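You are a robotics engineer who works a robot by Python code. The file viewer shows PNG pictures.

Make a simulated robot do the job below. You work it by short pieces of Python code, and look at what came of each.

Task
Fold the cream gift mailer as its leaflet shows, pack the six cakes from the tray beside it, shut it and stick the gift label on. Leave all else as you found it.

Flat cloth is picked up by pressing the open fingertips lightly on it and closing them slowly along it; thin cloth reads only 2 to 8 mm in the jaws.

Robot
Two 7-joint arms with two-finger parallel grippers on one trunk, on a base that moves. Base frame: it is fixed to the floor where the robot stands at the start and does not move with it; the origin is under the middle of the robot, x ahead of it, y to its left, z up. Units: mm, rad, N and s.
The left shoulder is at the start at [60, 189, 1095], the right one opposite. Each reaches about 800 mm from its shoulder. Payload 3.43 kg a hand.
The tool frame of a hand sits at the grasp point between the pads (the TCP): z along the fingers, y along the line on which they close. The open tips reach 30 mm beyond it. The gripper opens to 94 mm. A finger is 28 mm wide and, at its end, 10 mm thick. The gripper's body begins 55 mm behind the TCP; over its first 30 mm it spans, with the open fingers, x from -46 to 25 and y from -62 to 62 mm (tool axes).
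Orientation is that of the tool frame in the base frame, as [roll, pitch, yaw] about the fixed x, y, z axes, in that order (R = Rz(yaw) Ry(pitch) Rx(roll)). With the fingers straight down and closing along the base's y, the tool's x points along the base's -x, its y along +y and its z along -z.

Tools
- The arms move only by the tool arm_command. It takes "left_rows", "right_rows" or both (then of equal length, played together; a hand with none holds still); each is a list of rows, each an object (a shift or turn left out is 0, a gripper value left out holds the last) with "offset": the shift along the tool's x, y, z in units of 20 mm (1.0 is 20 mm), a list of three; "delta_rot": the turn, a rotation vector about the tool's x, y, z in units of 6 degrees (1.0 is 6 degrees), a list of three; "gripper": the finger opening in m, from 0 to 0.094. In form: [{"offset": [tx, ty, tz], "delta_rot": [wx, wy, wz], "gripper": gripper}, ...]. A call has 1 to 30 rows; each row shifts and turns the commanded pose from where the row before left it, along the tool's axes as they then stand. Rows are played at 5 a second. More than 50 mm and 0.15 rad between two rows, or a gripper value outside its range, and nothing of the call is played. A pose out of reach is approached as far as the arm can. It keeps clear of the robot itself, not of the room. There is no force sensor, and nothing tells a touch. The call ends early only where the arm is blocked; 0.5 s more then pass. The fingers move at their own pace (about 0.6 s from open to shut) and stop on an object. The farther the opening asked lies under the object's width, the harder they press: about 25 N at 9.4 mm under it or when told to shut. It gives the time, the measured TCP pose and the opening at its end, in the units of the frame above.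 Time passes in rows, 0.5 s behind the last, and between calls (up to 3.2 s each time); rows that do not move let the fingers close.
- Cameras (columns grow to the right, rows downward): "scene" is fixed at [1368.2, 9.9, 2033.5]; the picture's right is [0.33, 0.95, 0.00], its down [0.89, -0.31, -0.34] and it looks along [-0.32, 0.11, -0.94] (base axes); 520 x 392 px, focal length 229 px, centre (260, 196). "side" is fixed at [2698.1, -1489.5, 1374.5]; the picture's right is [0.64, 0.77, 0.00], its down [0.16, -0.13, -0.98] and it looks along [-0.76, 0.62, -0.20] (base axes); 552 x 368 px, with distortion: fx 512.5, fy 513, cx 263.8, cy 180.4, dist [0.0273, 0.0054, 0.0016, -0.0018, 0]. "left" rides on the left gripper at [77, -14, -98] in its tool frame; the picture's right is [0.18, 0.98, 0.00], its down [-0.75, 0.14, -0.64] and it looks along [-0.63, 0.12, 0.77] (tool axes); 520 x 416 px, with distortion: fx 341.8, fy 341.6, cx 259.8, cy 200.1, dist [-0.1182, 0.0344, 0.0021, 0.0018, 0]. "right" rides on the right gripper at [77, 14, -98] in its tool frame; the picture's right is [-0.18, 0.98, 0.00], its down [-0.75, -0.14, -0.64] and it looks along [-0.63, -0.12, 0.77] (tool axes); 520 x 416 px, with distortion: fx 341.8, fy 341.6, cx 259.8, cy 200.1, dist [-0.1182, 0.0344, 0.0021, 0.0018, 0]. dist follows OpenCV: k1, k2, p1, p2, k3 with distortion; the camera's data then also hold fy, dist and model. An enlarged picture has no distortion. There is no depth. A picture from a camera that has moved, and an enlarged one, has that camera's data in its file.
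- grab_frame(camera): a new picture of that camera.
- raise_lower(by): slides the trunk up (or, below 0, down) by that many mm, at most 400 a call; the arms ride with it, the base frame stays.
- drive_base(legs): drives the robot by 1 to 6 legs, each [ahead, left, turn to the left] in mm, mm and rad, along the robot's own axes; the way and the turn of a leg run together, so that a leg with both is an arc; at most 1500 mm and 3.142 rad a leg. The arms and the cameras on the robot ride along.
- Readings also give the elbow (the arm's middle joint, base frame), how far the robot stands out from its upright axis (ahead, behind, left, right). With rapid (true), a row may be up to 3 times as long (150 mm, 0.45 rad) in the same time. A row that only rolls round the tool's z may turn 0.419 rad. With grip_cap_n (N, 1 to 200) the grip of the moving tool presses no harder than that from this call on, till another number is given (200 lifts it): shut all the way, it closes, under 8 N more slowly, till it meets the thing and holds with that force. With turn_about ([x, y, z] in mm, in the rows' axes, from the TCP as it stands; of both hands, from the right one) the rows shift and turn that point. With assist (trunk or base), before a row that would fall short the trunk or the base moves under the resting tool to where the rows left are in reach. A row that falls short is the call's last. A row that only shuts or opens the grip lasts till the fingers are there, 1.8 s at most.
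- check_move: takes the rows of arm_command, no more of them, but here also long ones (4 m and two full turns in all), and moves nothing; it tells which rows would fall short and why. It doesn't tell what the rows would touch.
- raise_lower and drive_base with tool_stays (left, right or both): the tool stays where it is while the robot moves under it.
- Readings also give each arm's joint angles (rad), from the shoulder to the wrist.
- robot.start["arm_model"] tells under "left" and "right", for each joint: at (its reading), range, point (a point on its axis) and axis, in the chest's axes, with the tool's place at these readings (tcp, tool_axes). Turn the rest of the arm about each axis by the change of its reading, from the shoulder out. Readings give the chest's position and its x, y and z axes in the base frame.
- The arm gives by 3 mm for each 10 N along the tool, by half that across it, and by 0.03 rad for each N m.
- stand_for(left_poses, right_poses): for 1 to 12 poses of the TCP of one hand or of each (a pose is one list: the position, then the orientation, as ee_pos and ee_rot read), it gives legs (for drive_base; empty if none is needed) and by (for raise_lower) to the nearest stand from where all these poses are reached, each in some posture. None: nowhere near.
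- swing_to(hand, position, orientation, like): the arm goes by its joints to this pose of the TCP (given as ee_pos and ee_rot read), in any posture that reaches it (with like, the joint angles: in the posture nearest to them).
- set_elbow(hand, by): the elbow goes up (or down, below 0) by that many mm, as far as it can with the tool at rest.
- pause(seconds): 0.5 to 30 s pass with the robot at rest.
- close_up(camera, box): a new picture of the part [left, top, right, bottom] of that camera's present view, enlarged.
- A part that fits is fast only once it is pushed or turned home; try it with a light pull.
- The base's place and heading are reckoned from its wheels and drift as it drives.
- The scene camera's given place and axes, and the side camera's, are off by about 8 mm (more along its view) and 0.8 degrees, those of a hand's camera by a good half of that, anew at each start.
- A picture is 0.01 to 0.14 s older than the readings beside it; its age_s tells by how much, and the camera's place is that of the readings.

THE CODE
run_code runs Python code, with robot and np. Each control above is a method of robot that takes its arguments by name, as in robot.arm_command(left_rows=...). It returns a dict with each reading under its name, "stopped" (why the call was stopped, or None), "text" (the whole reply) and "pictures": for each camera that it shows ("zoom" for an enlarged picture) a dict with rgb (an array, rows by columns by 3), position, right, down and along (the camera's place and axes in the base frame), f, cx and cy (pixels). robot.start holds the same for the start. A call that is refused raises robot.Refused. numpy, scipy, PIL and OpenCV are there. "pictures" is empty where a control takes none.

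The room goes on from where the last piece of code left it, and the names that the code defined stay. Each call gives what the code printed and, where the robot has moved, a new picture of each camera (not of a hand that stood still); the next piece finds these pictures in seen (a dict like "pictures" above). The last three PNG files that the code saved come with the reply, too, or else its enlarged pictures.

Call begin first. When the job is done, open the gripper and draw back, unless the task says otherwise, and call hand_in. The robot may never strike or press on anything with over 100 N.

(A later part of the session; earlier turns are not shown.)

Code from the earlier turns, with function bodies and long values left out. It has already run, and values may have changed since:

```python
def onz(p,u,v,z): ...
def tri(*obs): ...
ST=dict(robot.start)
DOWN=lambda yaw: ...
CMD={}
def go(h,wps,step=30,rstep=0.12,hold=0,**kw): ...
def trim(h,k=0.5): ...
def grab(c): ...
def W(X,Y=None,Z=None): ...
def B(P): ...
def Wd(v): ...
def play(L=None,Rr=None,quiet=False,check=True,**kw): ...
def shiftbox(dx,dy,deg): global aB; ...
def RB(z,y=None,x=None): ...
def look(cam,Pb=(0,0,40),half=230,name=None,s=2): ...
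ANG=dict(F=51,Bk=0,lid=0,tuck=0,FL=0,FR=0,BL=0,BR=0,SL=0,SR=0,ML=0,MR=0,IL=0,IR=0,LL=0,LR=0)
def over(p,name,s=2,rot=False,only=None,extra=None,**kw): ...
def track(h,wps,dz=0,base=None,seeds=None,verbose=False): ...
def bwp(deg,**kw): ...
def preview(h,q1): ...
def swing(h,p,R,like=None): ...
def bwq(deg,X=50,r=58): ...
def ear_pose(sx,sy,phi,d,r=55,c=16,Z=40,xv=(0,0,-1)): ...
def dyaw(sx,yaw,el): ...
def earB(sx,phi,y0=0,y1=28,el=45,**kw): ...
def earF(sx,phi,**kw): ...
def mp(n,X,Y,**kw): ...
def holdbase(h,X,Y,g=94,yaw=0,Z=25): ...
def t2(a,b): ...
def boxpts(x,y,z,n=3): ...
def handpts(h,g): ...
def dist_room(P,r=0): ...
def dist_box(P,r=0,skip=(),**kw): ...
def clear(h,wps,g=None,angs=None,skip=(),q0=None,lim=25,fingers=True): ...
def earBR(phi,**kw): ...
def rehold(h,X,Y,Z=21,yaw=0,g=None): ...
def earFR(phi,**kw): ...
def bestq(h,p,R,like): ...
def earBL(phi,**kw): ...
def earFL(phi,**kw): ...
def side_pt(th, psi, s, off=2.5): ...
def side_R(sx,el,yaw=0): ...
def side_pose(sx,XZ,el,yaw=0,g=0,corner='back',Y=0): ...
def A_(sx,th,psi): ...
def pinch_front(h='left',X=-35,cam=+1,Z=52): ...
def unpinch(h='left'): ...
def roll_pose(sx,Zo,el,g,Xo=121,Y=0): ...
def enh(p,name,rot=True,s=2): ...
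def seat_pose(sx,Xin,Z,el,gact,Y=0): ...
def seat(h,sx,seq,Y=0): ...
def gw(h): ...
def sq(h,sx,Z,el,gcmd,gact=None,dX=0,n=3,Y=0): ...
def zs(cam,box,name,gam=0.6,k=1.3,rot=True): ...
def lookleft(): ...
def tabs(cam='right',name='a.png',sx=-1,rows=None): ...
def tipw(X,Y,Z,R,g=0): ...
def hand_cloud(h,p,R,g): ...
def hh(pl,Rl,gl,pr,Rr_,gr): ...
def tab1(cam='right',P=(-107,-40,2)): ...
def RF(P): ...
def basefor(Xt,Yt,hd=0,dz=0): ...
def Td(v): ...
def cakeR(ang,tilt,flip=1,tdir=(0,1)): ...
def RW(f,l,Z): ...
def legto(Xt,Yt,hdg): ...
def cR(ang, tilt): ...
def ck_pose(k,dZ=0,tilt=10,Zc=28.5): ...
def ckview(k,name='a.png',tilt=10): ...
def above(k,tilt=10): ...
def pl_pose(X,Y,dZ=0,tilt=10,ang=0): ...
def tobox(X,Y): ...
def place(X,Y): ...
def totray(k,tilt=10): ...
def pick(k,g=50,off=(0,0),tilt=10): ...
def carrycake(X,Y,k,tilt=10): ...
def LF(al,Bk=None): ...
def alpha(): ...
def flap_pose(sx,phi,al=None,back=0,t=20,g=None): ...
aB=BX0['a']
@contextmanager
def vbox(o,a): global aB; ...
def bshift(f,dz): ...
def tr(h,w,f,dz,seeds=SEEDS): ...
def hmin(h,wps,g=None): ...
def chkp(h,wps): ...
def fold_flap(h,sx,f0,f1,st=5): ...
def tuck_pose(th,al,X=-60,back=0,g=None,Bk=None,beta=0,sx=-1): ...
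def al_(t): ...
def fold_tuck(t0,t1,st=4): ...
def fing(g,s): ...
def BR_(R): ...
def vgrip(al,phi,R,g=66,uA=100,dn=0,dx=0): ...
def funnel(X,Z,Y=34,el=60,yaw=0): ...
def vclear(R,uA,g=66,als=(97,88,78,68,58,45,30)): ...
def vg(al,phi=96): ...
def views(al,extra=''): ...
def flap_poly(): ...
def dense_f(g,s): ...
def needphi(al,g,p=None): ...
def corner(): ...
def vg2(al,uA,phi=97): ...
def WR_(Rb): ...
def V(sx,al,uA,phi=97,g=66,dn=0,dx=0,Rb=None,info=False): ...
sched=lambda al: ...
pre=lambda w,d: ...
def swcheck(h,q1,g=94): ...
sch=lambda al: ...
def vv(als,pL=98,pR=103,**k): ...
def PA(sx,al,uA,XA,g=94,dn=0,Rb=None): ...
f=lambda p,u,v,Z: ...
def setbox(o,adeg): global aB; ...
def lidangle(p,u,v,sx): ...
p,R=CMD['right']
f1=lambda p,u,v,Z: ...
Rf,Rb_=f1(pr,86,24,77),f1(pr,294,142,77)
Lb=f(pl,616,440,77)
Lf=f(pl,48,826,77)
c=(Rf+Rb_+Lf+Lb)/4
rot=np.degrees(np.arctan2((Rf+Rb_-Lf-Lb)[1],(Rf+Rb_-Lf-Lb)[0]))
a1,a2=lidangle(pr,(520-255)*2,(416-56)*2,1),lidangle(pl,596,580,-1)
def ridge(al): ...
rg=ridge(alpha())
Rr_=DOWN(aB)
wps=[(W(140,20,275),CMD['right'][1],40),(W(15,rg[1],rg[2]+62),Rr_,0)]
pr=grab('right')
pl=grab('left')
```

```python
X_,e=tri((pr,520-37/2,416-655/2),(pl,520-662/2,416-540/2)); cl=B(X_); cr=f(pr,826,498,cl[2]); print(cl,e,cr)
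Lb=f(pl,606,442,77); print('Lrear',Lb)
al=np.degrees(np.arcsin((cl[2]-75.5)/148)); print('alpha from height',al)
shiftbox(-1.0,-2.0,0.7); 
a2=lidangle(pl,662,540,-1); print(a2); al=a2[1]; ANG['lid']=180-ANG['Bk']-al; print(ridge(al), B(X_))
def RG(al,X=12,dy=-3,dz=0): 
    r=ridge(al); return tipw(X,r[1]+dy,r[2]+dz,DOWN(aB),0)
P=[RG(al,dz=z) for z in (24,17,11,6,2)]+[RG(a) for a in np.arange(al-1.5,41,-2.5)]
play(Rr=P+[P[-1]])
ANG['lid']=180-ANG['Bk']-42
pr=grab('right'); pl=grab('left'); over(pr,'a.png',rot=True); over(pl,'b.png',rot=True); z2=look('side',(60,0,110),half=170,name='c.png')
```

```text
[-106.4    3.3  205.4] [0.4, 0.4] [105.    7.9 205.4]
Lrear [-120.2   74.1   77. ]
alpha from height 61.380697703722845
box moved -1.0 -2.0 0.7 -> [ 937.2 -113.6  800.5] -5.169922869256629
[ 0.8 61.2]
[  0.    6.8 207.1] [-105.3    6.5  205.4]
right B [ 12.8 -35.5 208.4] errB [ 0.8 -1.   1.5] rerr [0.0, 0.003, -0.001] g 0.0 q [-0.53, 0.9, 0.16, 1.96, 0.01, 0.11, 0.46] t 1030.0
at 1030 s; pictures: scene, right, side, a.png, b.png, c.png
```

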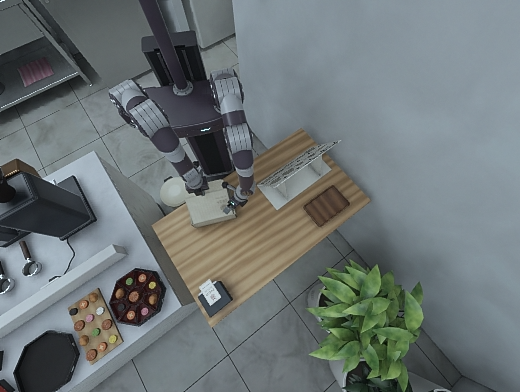

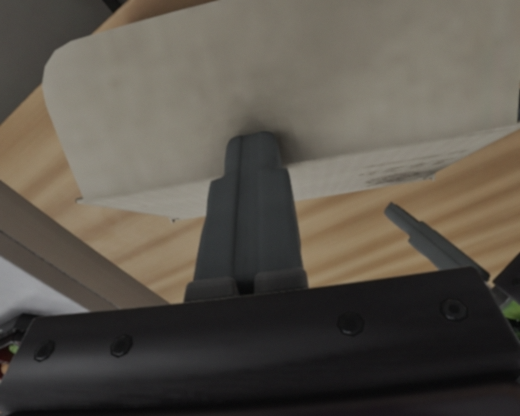

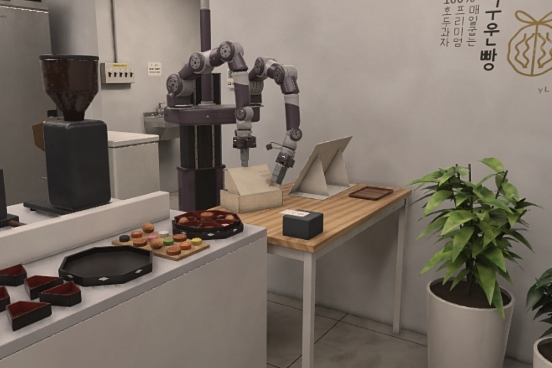

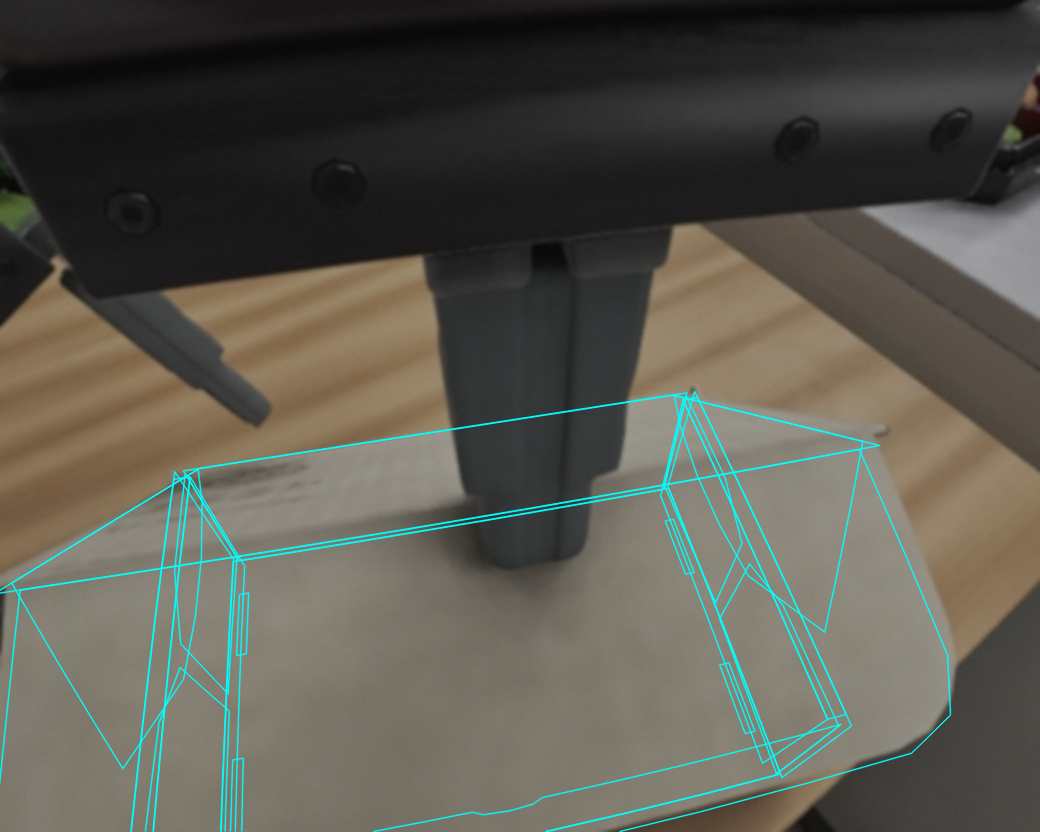

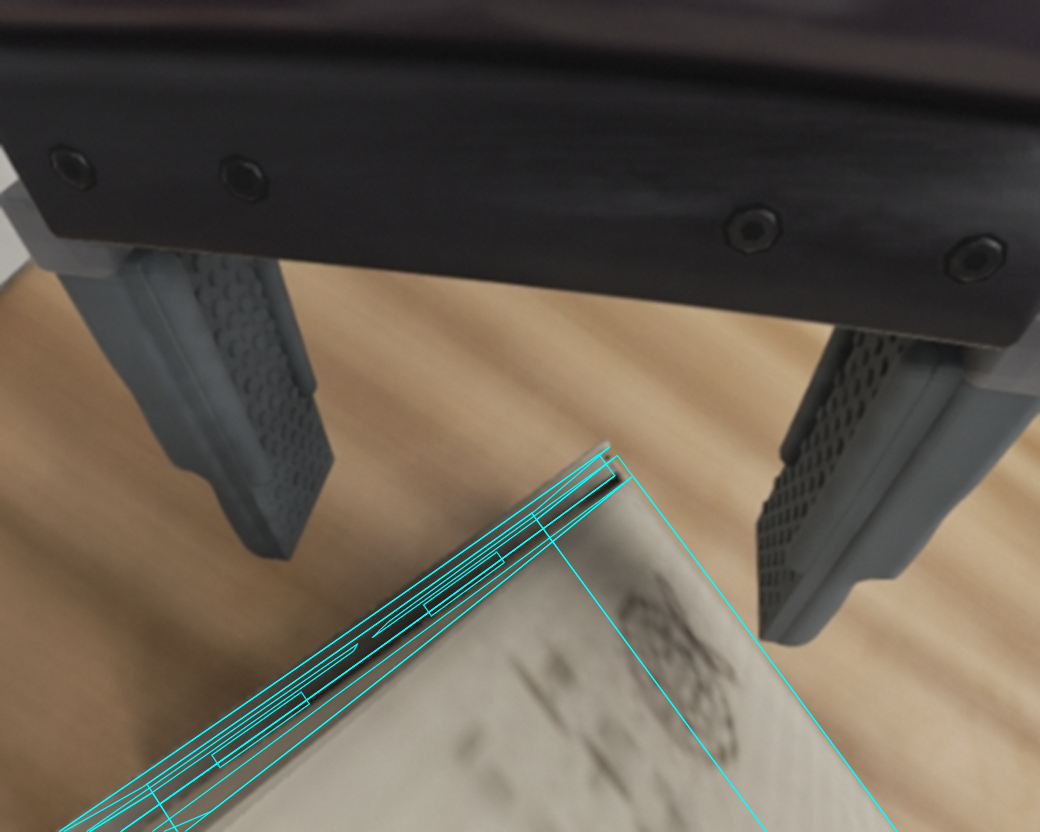

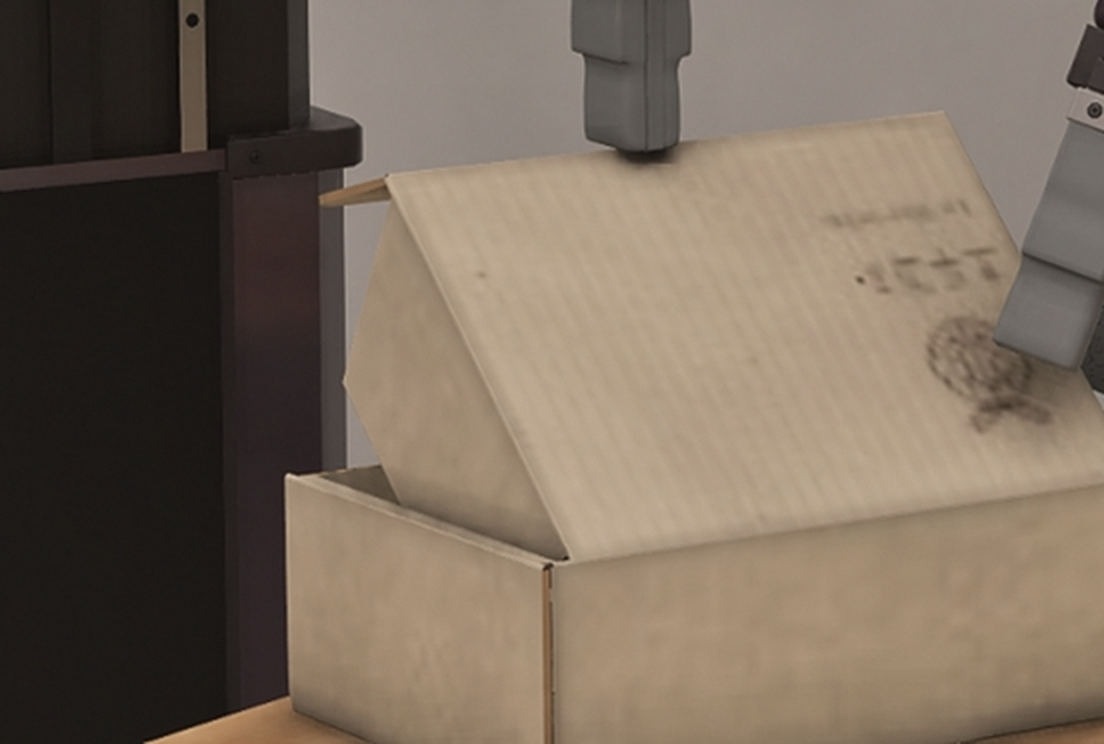

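```python
p,R=CMD['left']
wl=[(p-R[:,2]*70+Wd([-10,5,0]),R,94)]
clear('left',wl,lim=20); go('left',wl,step=20,quiet=True)
P=[RG(a,dy=0) for a in np.arange(40,19,-2.5)]
play(Rr=P+[P[-1]])
ANG['lid']=180-ANG['Bk']-20
pr=grab('right'); pl=grab('left'); over(pr,'a.png',rot=True); over(pl,'b.png',rot=True); z2=look('side',(60,0,90),half=170,name='c.png')
```

```text
left clear: {}
right B [ 11.  -60.6 158.3] errB [-1.   0.4  0.2] rerr [0.002, 0.003, -0.001] g 0.0 q [-0.56, 0.91, 0.35, 1.88, 0.08, 0.0, 0.44] t 1034.2
at 1034 s; pictures: scene, right, left, side, a.png, b.png, c.png
```

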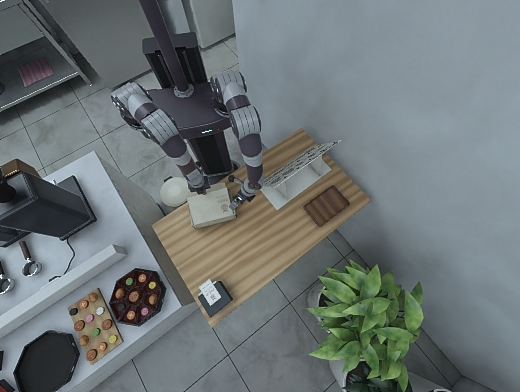

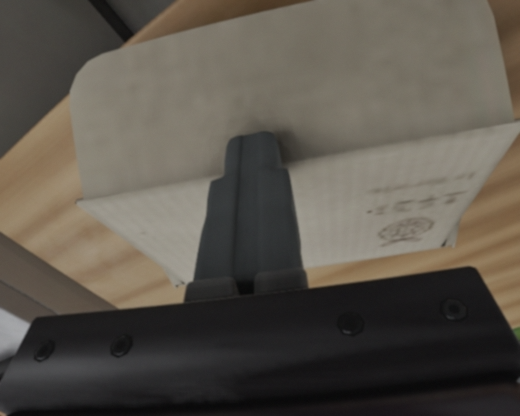

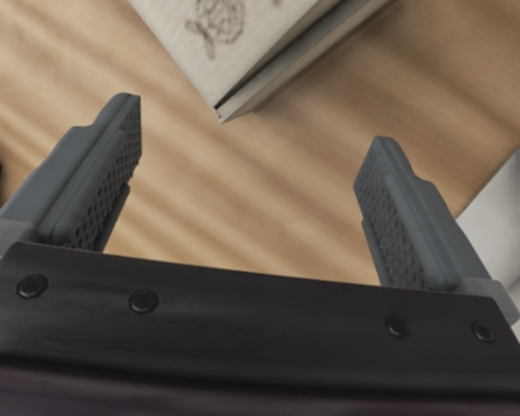

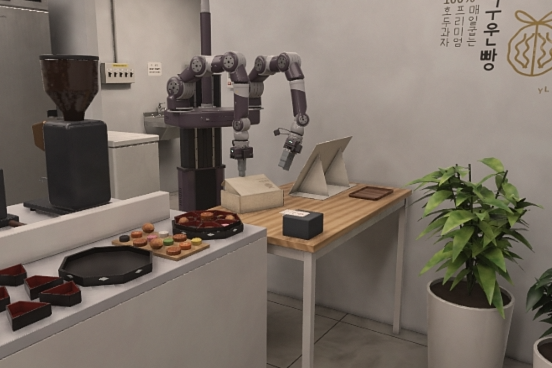

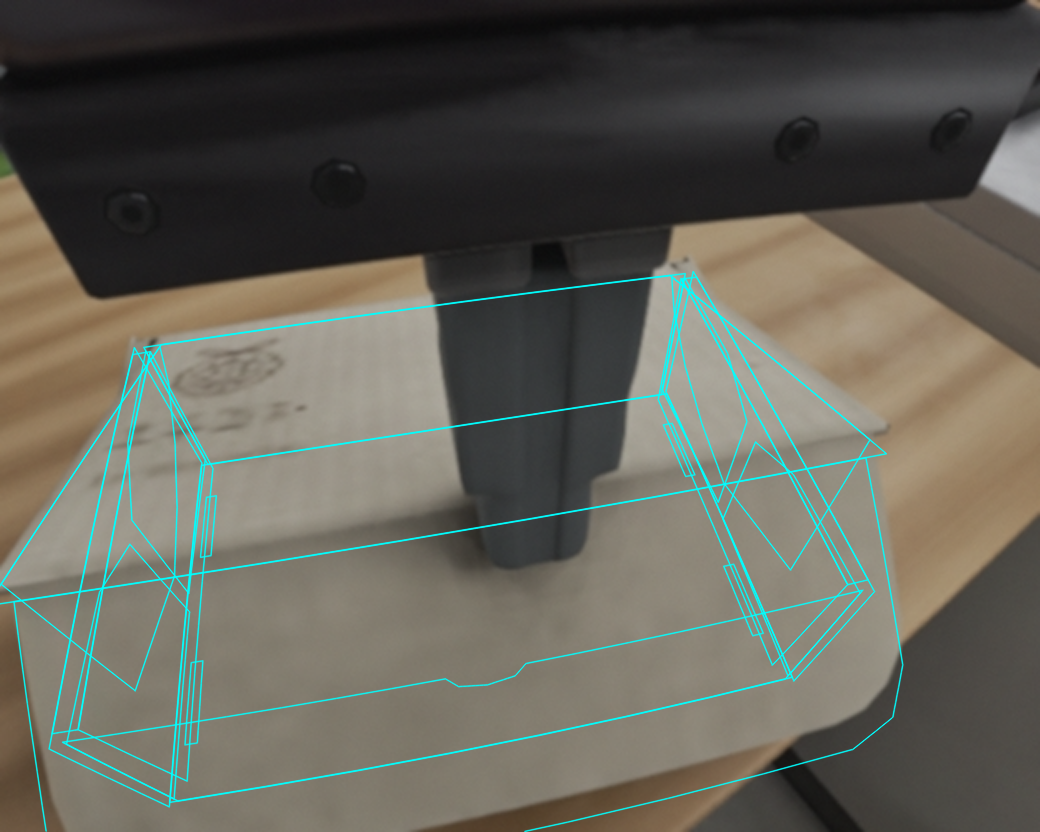

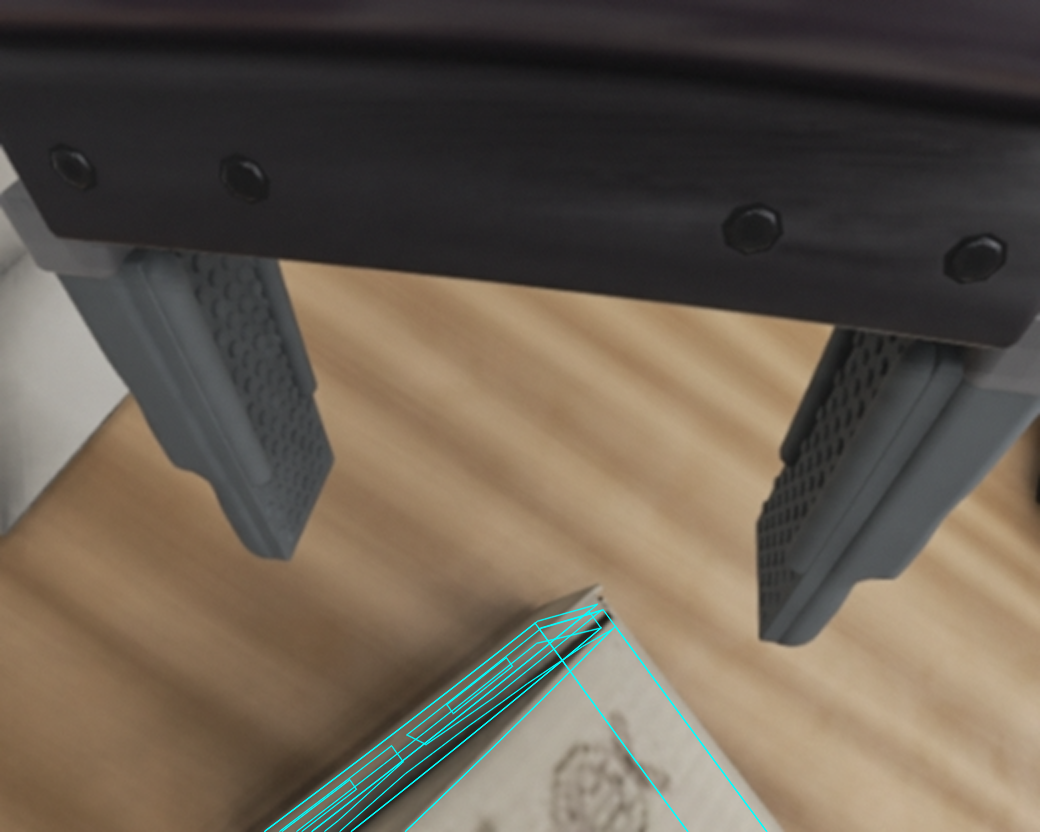

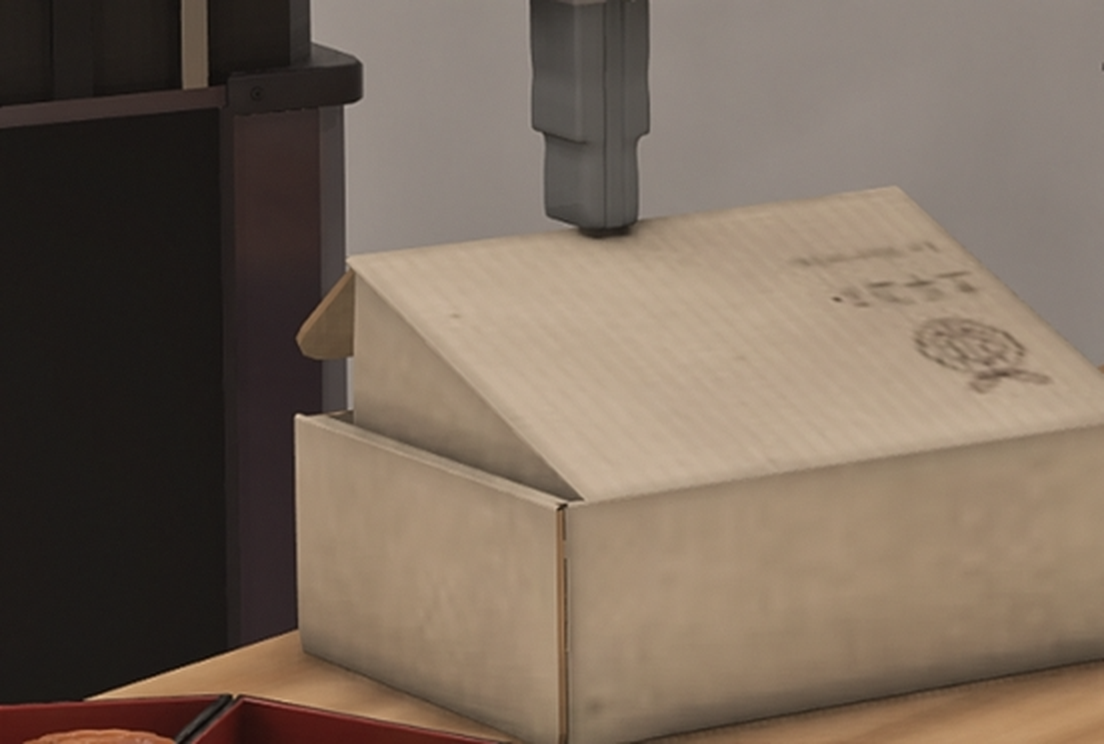

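```python
als=np.linspace(19,8,9)
P=[RG(a,X=12-0.8*(i+1),dy=2.5*(i+1)) for i,a in enumerate(als)]
play(Rr=P+[P[-1]]*2)
shiftbox(-5,26,0)
ANG['lid']=180-ANG['Bk']-8
pr=grab('right'); pl=grab('left'); over(pr,'a.png',rot=True); over(pl,'b.png',rot=True); z2=look('side',(60,0,70),half=170,name='c.png')
```

```text
right B [  5.1 -45.3 130.8] errB [0.3 0.6 2.7] rerr [0.0, 0.004, -0.001] g 0.0 q [-0.56, 1.0, 0.36, 1.74, 0.09, 0.03, 0.42] t 1036.5
box moved -5 26 0 -> [ 963.6 -111.   800.5] -5.169922869256629
at 1037 s; pictures: scene, right, side, a.png, b.png, c.png
```

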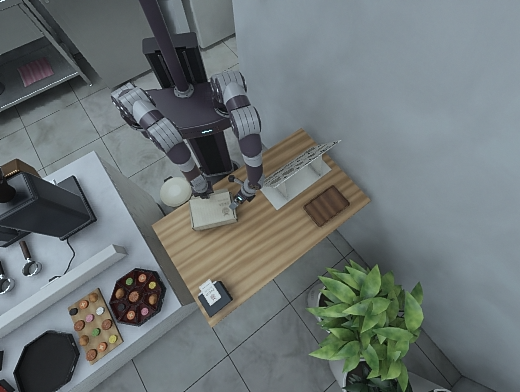

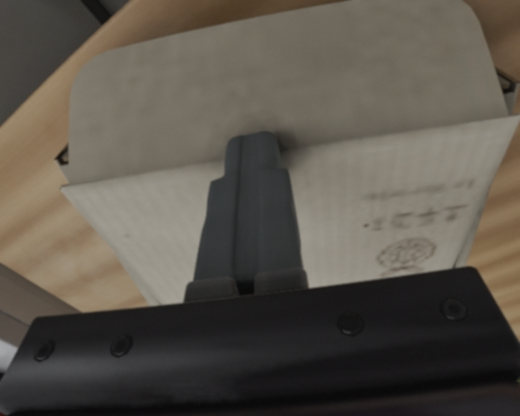

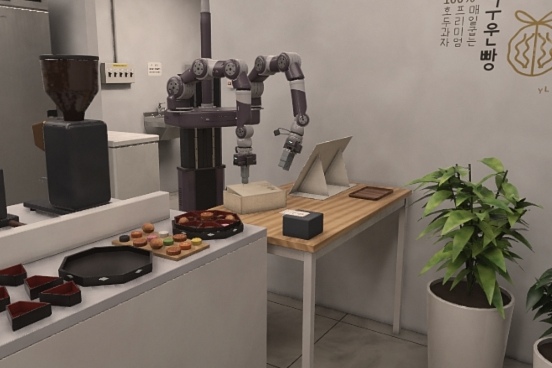

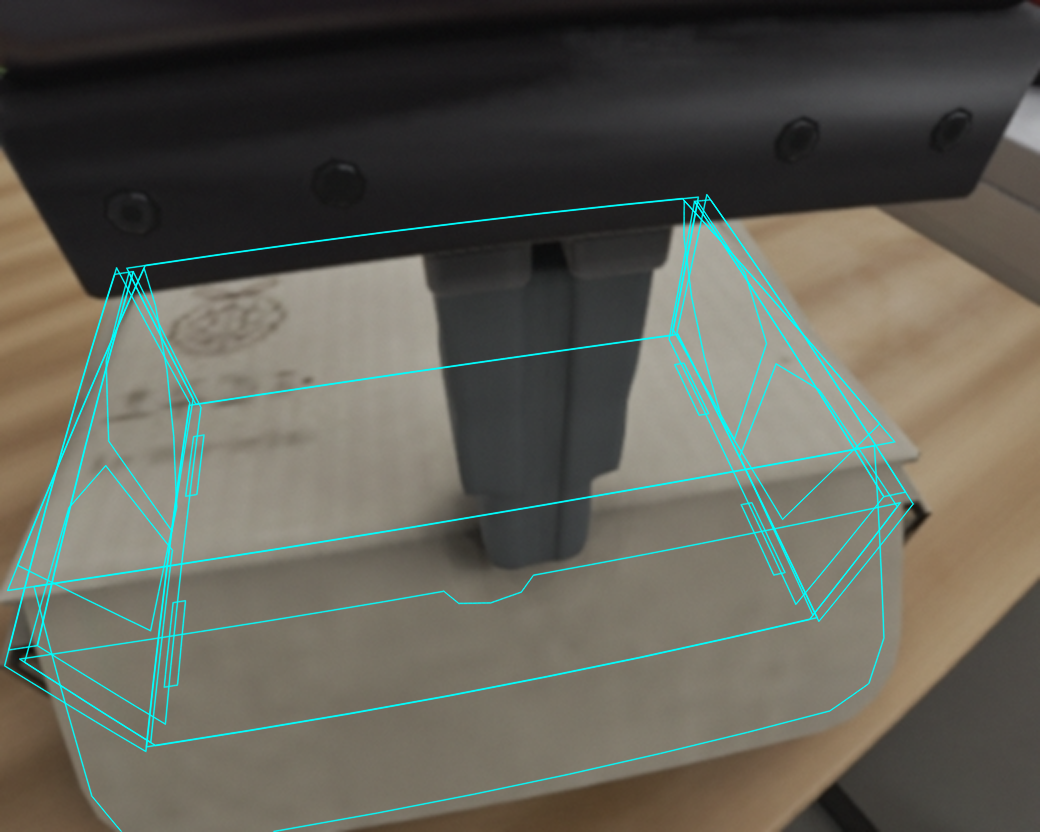

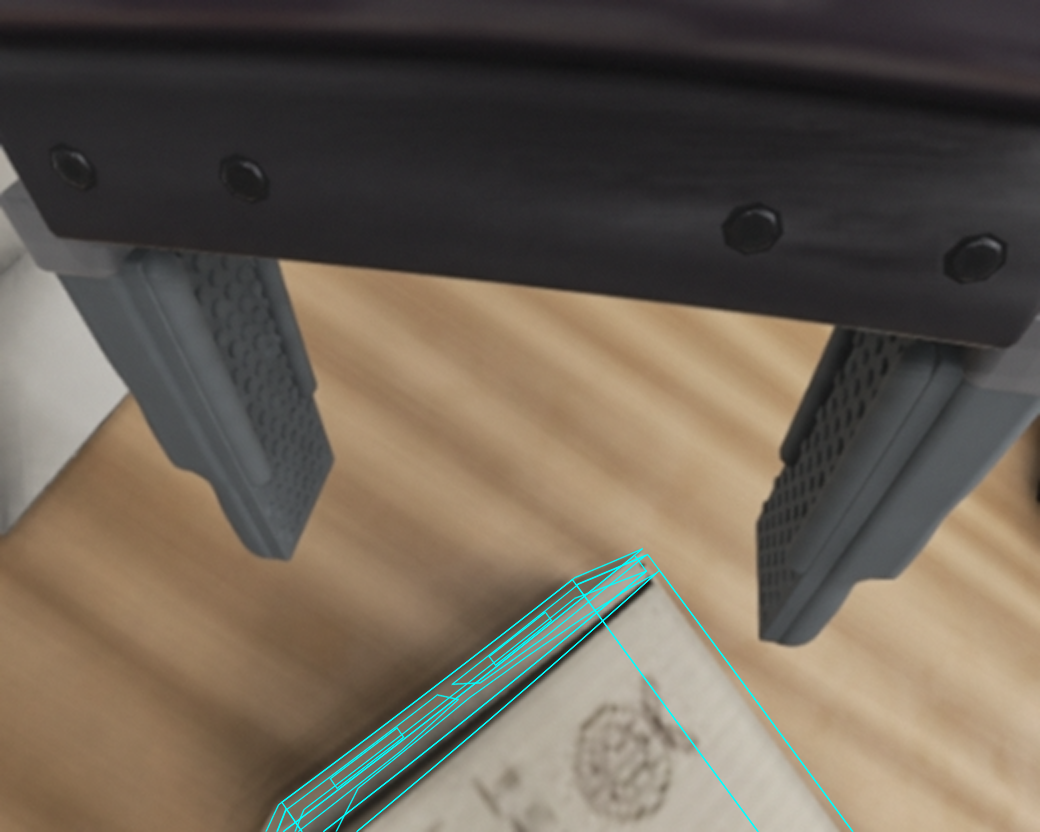

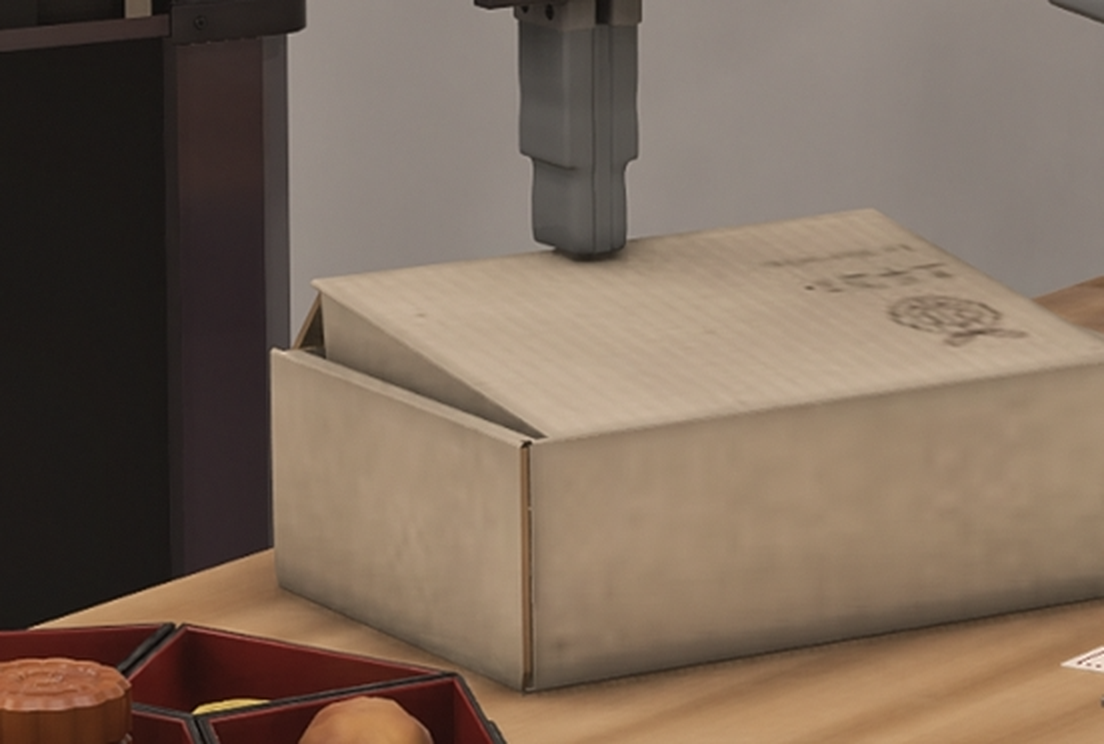

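```python
shiftbox(2.5,-3,-0.5)
P=[RG(a,X=8,dy=0) for a in np.arange(10,50,3)]
play(Rr=P+[P[-1]]*2)
pr=grab('right'); pl=grab('left'); z2=look('side',(40,0,90),half=190,name='c.png')
ANG['lid']=180-ANG['Bk']-25
over(pr,'a.png',rot=True)
```

```text
box moved 2.5 -3 -0.5 -> [ 960.3 -113.2  800.5] -5.669922869256629
right B [  8.3 -18.  219.2] errB [0.3 1.  0. ] rerr [-0.002, 0.004, -0.002] g 0.0 q [-0.49, 0.86, 0.24, 1.77, 0.01, 0.27, 0.44] t 1039.8
at 1040 s; pictures: scene, right, side, c.png, a.png
```

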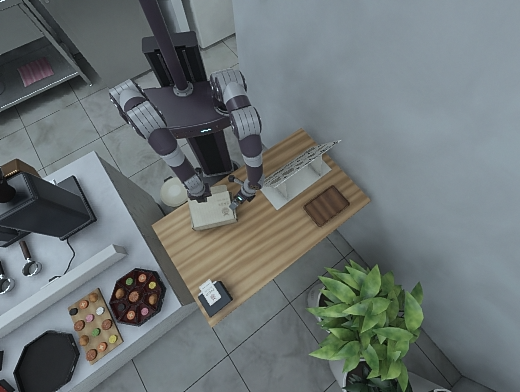

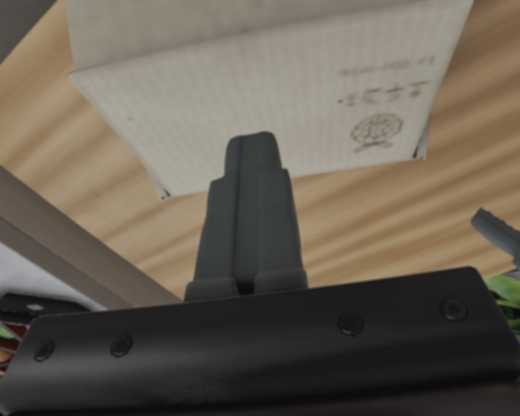

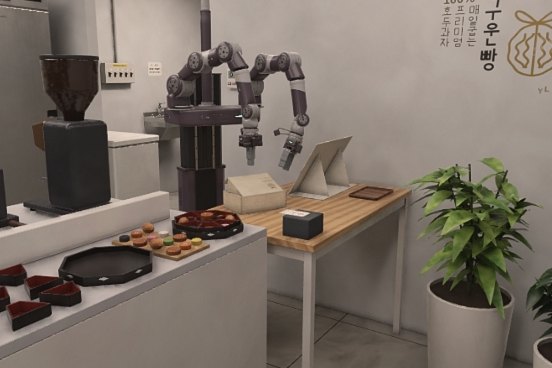

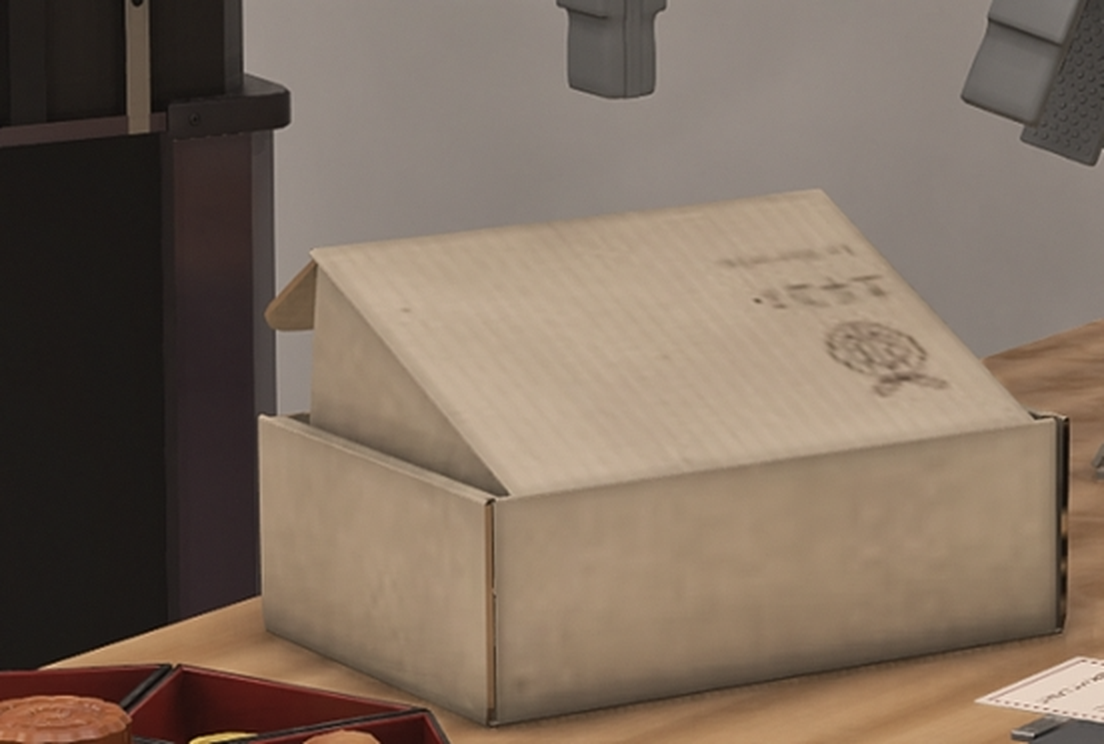

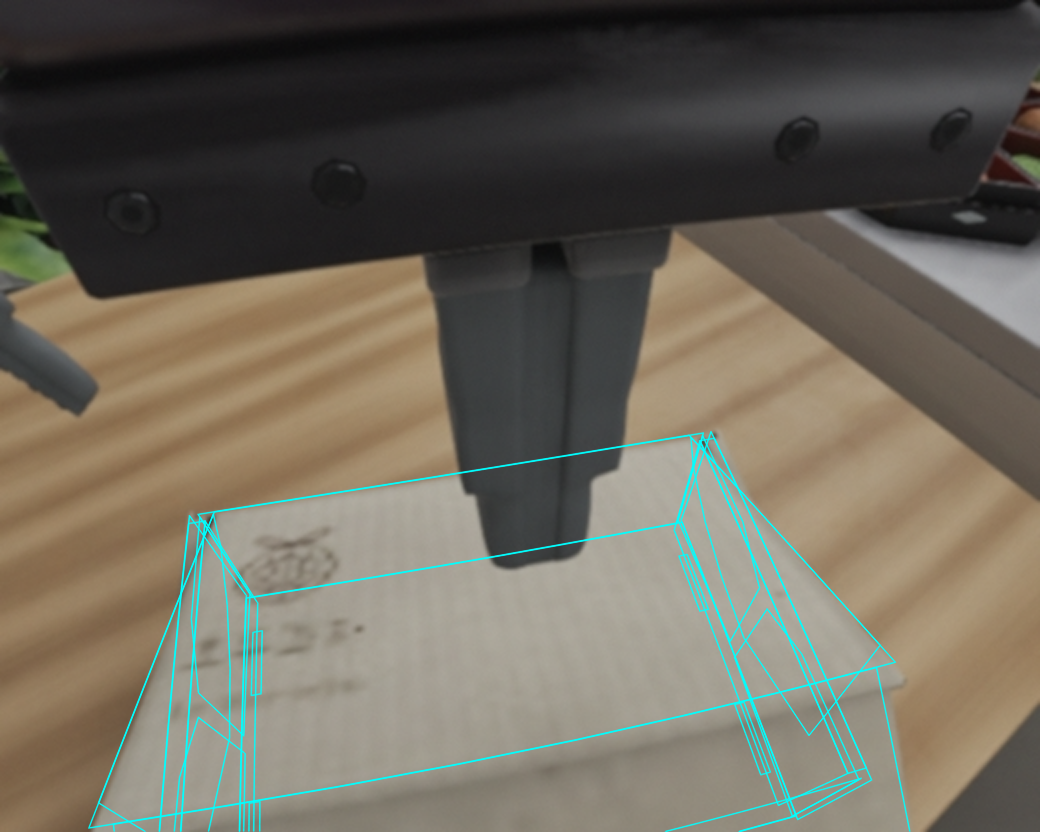

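```python
print(lidangle(pr,903,683,1))
ANG['lid']=180-ANG['Bk']-23
RFr=DOWN(aB)
def KR(lean=20):
    t=np.radians(lean); return RB(np.array([np.sin(t),0,-np.cos(t)]),x=np.array([0,-1.,0]))
def Fp(Yface,Z,X=30): return tipw(X,Yface-14,Z,DOWN(aB),0)
def Kp(Yface,Z,X=12): return tipw(X,Yface+14,Z,KR(),0)
wF=[Fp(-135,190),Fp(-135,100)]
wK=[Kp(100,170,-40),Kp(100,110),Kp(95,42)]
print(chkp('right',wF)); clear('right',wF); print(chkp('left',wK)); clear('left',wK)
for Fw,Kw in ((Fp(-69,77),Kp(79,42)),(Fp(-69,77),Kp(18,112,0)),(Fp(-69,77),Kp(10,95,0))):
    A=hand_cloud('right',*Fw); Bc=hand_cloud('left',*Kw); print(round(np.linalg.norm(A[:,None]-Bc[None],axis=2).min()))
track('left',wK+[Kp(79,42),Kp(79,125),Kp(18,125,0),Kp(10,95,0)],verbose=True); track('right',wF+[Fp(-69,77)],verbose=True);
```

```text
[ 3.1 22.5]
every row is in reach (5)
right clear: {('finger', 'tuck'): (16, 1)}
every row is in reach (7)
left clear: {('finger', 'Bk'): (14, 2), ('finger', 'lid'): (14, 2)}
28
10
7
 err 0.0 margin 0.39 [-0.13, 1.12, 0.19, 1.31, 0.68, 0.57, -0.41] [-0.27, 1.07, 0.5, 1.34, 1.25, 0.35, -0.9]
 err 0.1 margin 0.2 [-0.13, 1.19, 0.05, 1.4, -2.45, -0.56, 2.71] [-0.27, 1.25, 0.13, 1.59, -1.73, -0.34, 2.07]
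 err 0.1 margin 0.96 [-0.64, 0.43, 0.8, 1.91, -0.29, -0.0, 0.89] [-0.52, 0.93, 0.69, 1.52, -0.33, -0.0, 0.8]
 err 0.0 margin 0.96 [-0.64, 0.43, 0.81, 1.91, -0.66, -0.0, 1.26] [-0.52, 0.93, 0.7, 1.52, -0.69, -0.0, 1.17]
 err 0.0 margin 0.96 [-0.64, 0.43, 0.81, 1.91, -1.01, -0.0, 1.61] [-0.52, 0.93, 0.7, 1.51, -0.92, -0.0, 1.4]
 err 0.0 margin 0.96 [-0.64, 0.43, 0.81, 1.91, 1.62, 0.0, -1.02] [-0.52, 0.93, 0.7, 1.51, 1.38, 0.0, -0.9]
 err 0.0 margin 0.96 [-0.64, 0.42, 0.81, 1.91, 0.88, 0.0, -0.28] [-0.52, 0.93, 0.7, 1.51, 0.81, 0.0, -0.33]
 err 0.1 margin 0.96 [-0.64, 0.42, 0.81, 1.9, 0.39, 0.0, 0.21] [-0.52, 0.92, 0.71, 1.51, 0.32, 0.0, 0.16]
 err 0.1 margin 0.02 [-0.64, 0.42, 0.81, 1.9, -2.77, -0.0, -2.92] [-0.52, 0.92, 0.71, 1.51, -2.82, -0.0, -2.98]
at 1040 s; pictures: scene, side
```

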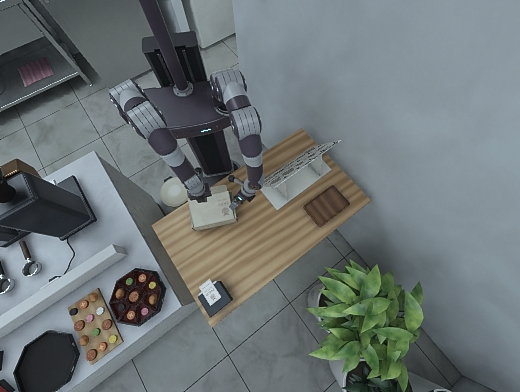

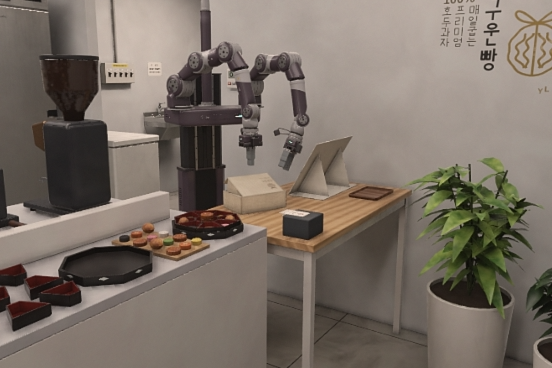

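```python
def Kp(Yface,Z,X=15,lean=35): return tipw(X,Yface+14,Z,KR(lean),0)
for lean in (30,35,40):
    print(lean,[round(hh(*Kw,*Fp(-69,77))) for Kw in (Kp(79,42,15,lean),Kp(79,125,0,lean),Kp(18,118,-30,lean),Kp(10,95,-30,lean))])
wK=[Kp(105,170,-60),Kp(105,110),Kp(95,42),Kp(80,42),Kp(85,125,0),Kp(18,125,-30)]
print(chkp('left',wK)); clear('left',wK); print(tr('left',wK,0,0))
```

```text
30 [40, 53, 49, 44]
35 [44, 55, 57, 54]
40 [47, 58, 65, 62]
every row is in reach (12)
left clear: {('finger', 'Bk'): (-1, 3), ('finger', 'lid'): (-1, 3), ('body', 'Bk'): (8, 3), ('body', 'lid'): (3, 3), ('cam', 'lid'): (19, 3)}
(np.float64(0.0), 0.21, [0.0, 1.2, 0.1, 1.3, 1.0, 0.8, -0.8], [-0.1, 1.1, 0.4, 1.5, 1.4, 0.6, -1.3])
at 1040 s; pictures: scene, side
```

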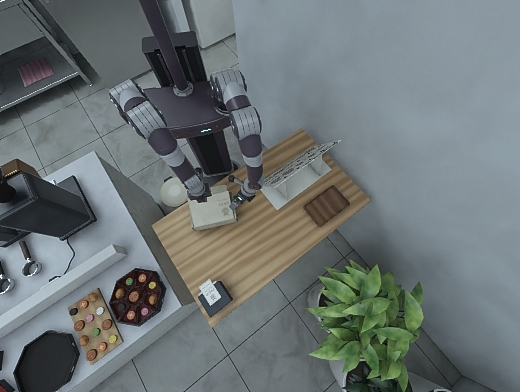

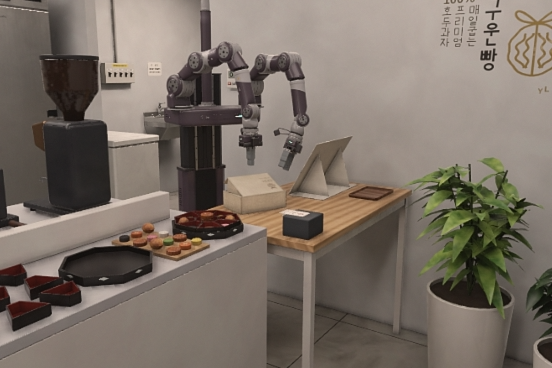

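```python
def Kp(Yface,Z,X=30,lean=27): return tipw(X,Yface+14,Z,KR(lean),0)
for Z in (50,56):
    w=[Kp(95,Z),Kp(80,Z)]; q=bestq('left',*w[0][:2],[0,1.2,.1,1.3,1,.8,-.8])
    clear('left',w,q0=q,angs=[dict(lid=180-88-36,tuck=101)]*2)
    print([round(hh(*Kw,*Fp(-69,77))) for Kw in (Kp(79,Z),Kp(79,125,0),Kp(18,118,-35),Kp(10,95,-35))])
w=[Fp(-80,82),Fp(-69,78)]; q=bestq('right',*w[0][:2],ST['right_joint angles'])
for al in (32,35,38): clear('right',w,q0=q,angs=[dict(lid=180-88-al,tuck=104)]*2)
```

```text
q [-0.22, 1.57, 0.12, 0.95, 0.92, 0.58, -0.54] 0.0
left clear: {('finger', 'Bk'): (-1, 1), ('finger', 'lid'): (0, 1), ('cam', 'lid'): (8, 1), ('body', 'lid'): (16, 1)}
[26, 52, 49, 43]
q [-0.22, 1.54, 0.12, 0.97, 0.93, 0.58, -0.55] 0.0
left clear: {('finger', 'Bk'): (0, 1), ('finger', 'lid'): (0, 1), ('cam', 'lid'): (13, 1), ('body', 'lid'): (21, 1)}
[26, 52, 49, 43]
q [-0.54, 1.06, 0.41, 1.77, -0.01, -0.1, 0.5] 0.0
right clear: {('finger', 'F'): (5, 1), ('finger', 'tuck'): (0, 1), ('body', 'lid'): (10, 1), ('body', 'tuck'): (10, 1), ('finger', 'lid'): (21, 1)}
right clear: {('finger', 'F'): (5, 1), ('finger', 'tuck'): (2, 1), ('body', 'lid'): (7, 1), ('body', 'tuck'): (7, 1), ('finger', 'lid'): (24, 1)}
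right clear: {('finger', 'F'): (5, 1), ('finger', 'tuck'): (2, 1), ('body', 'lid'): (1, 1), ('body', 'tuck'): (1, 1)}
at 1040 s; pictures: none, as the robot has not moved
```

```python
wF=[Fp(-140,190),Fp(-140,130)]
go('right',wF,hold=1)
wK=[Kp(110,175,-50),Kp(108,110,20),Kp(95,58)]
clear('left',wK); print(hmin('left',wK),chkp('left',wK))
go('left',wK,hold=2); trim('left'); trim('right')
pr=grab('right'); pl=grab('left'); z2=look('side',(40,0,90),half=190,name='c.png')
over(pr,'a.png',rot=True); over(pl,'b.png',rot=True)
```

```text
right B [  31.6 -155.   160.6] errB [ 1.6 -1.   0.6] rerr [0.004, 0.003, -0.001] g 0.0 q [-0.65, 0.82, 0.54, 2.0, -0.0, -0.22, 0.61] t 1042.0
left clear: {('finger', 'Bk'): (15, 2), ('finger', 'lid'): (15, 2)}
115 every row is in reach (6)
left B [ 18.4 109.9  85.5] errB [2.1 0.9 0.8] rerr [-0.002, 0.001, 0.003] g 0.0 q [-0.22, 1.47, 0.26, 0.89, 0.91, 0.58, -0.52] t 1045.2
at 1045 s; pictures: scene, right, left, side, c.png, a.png, b.png
```

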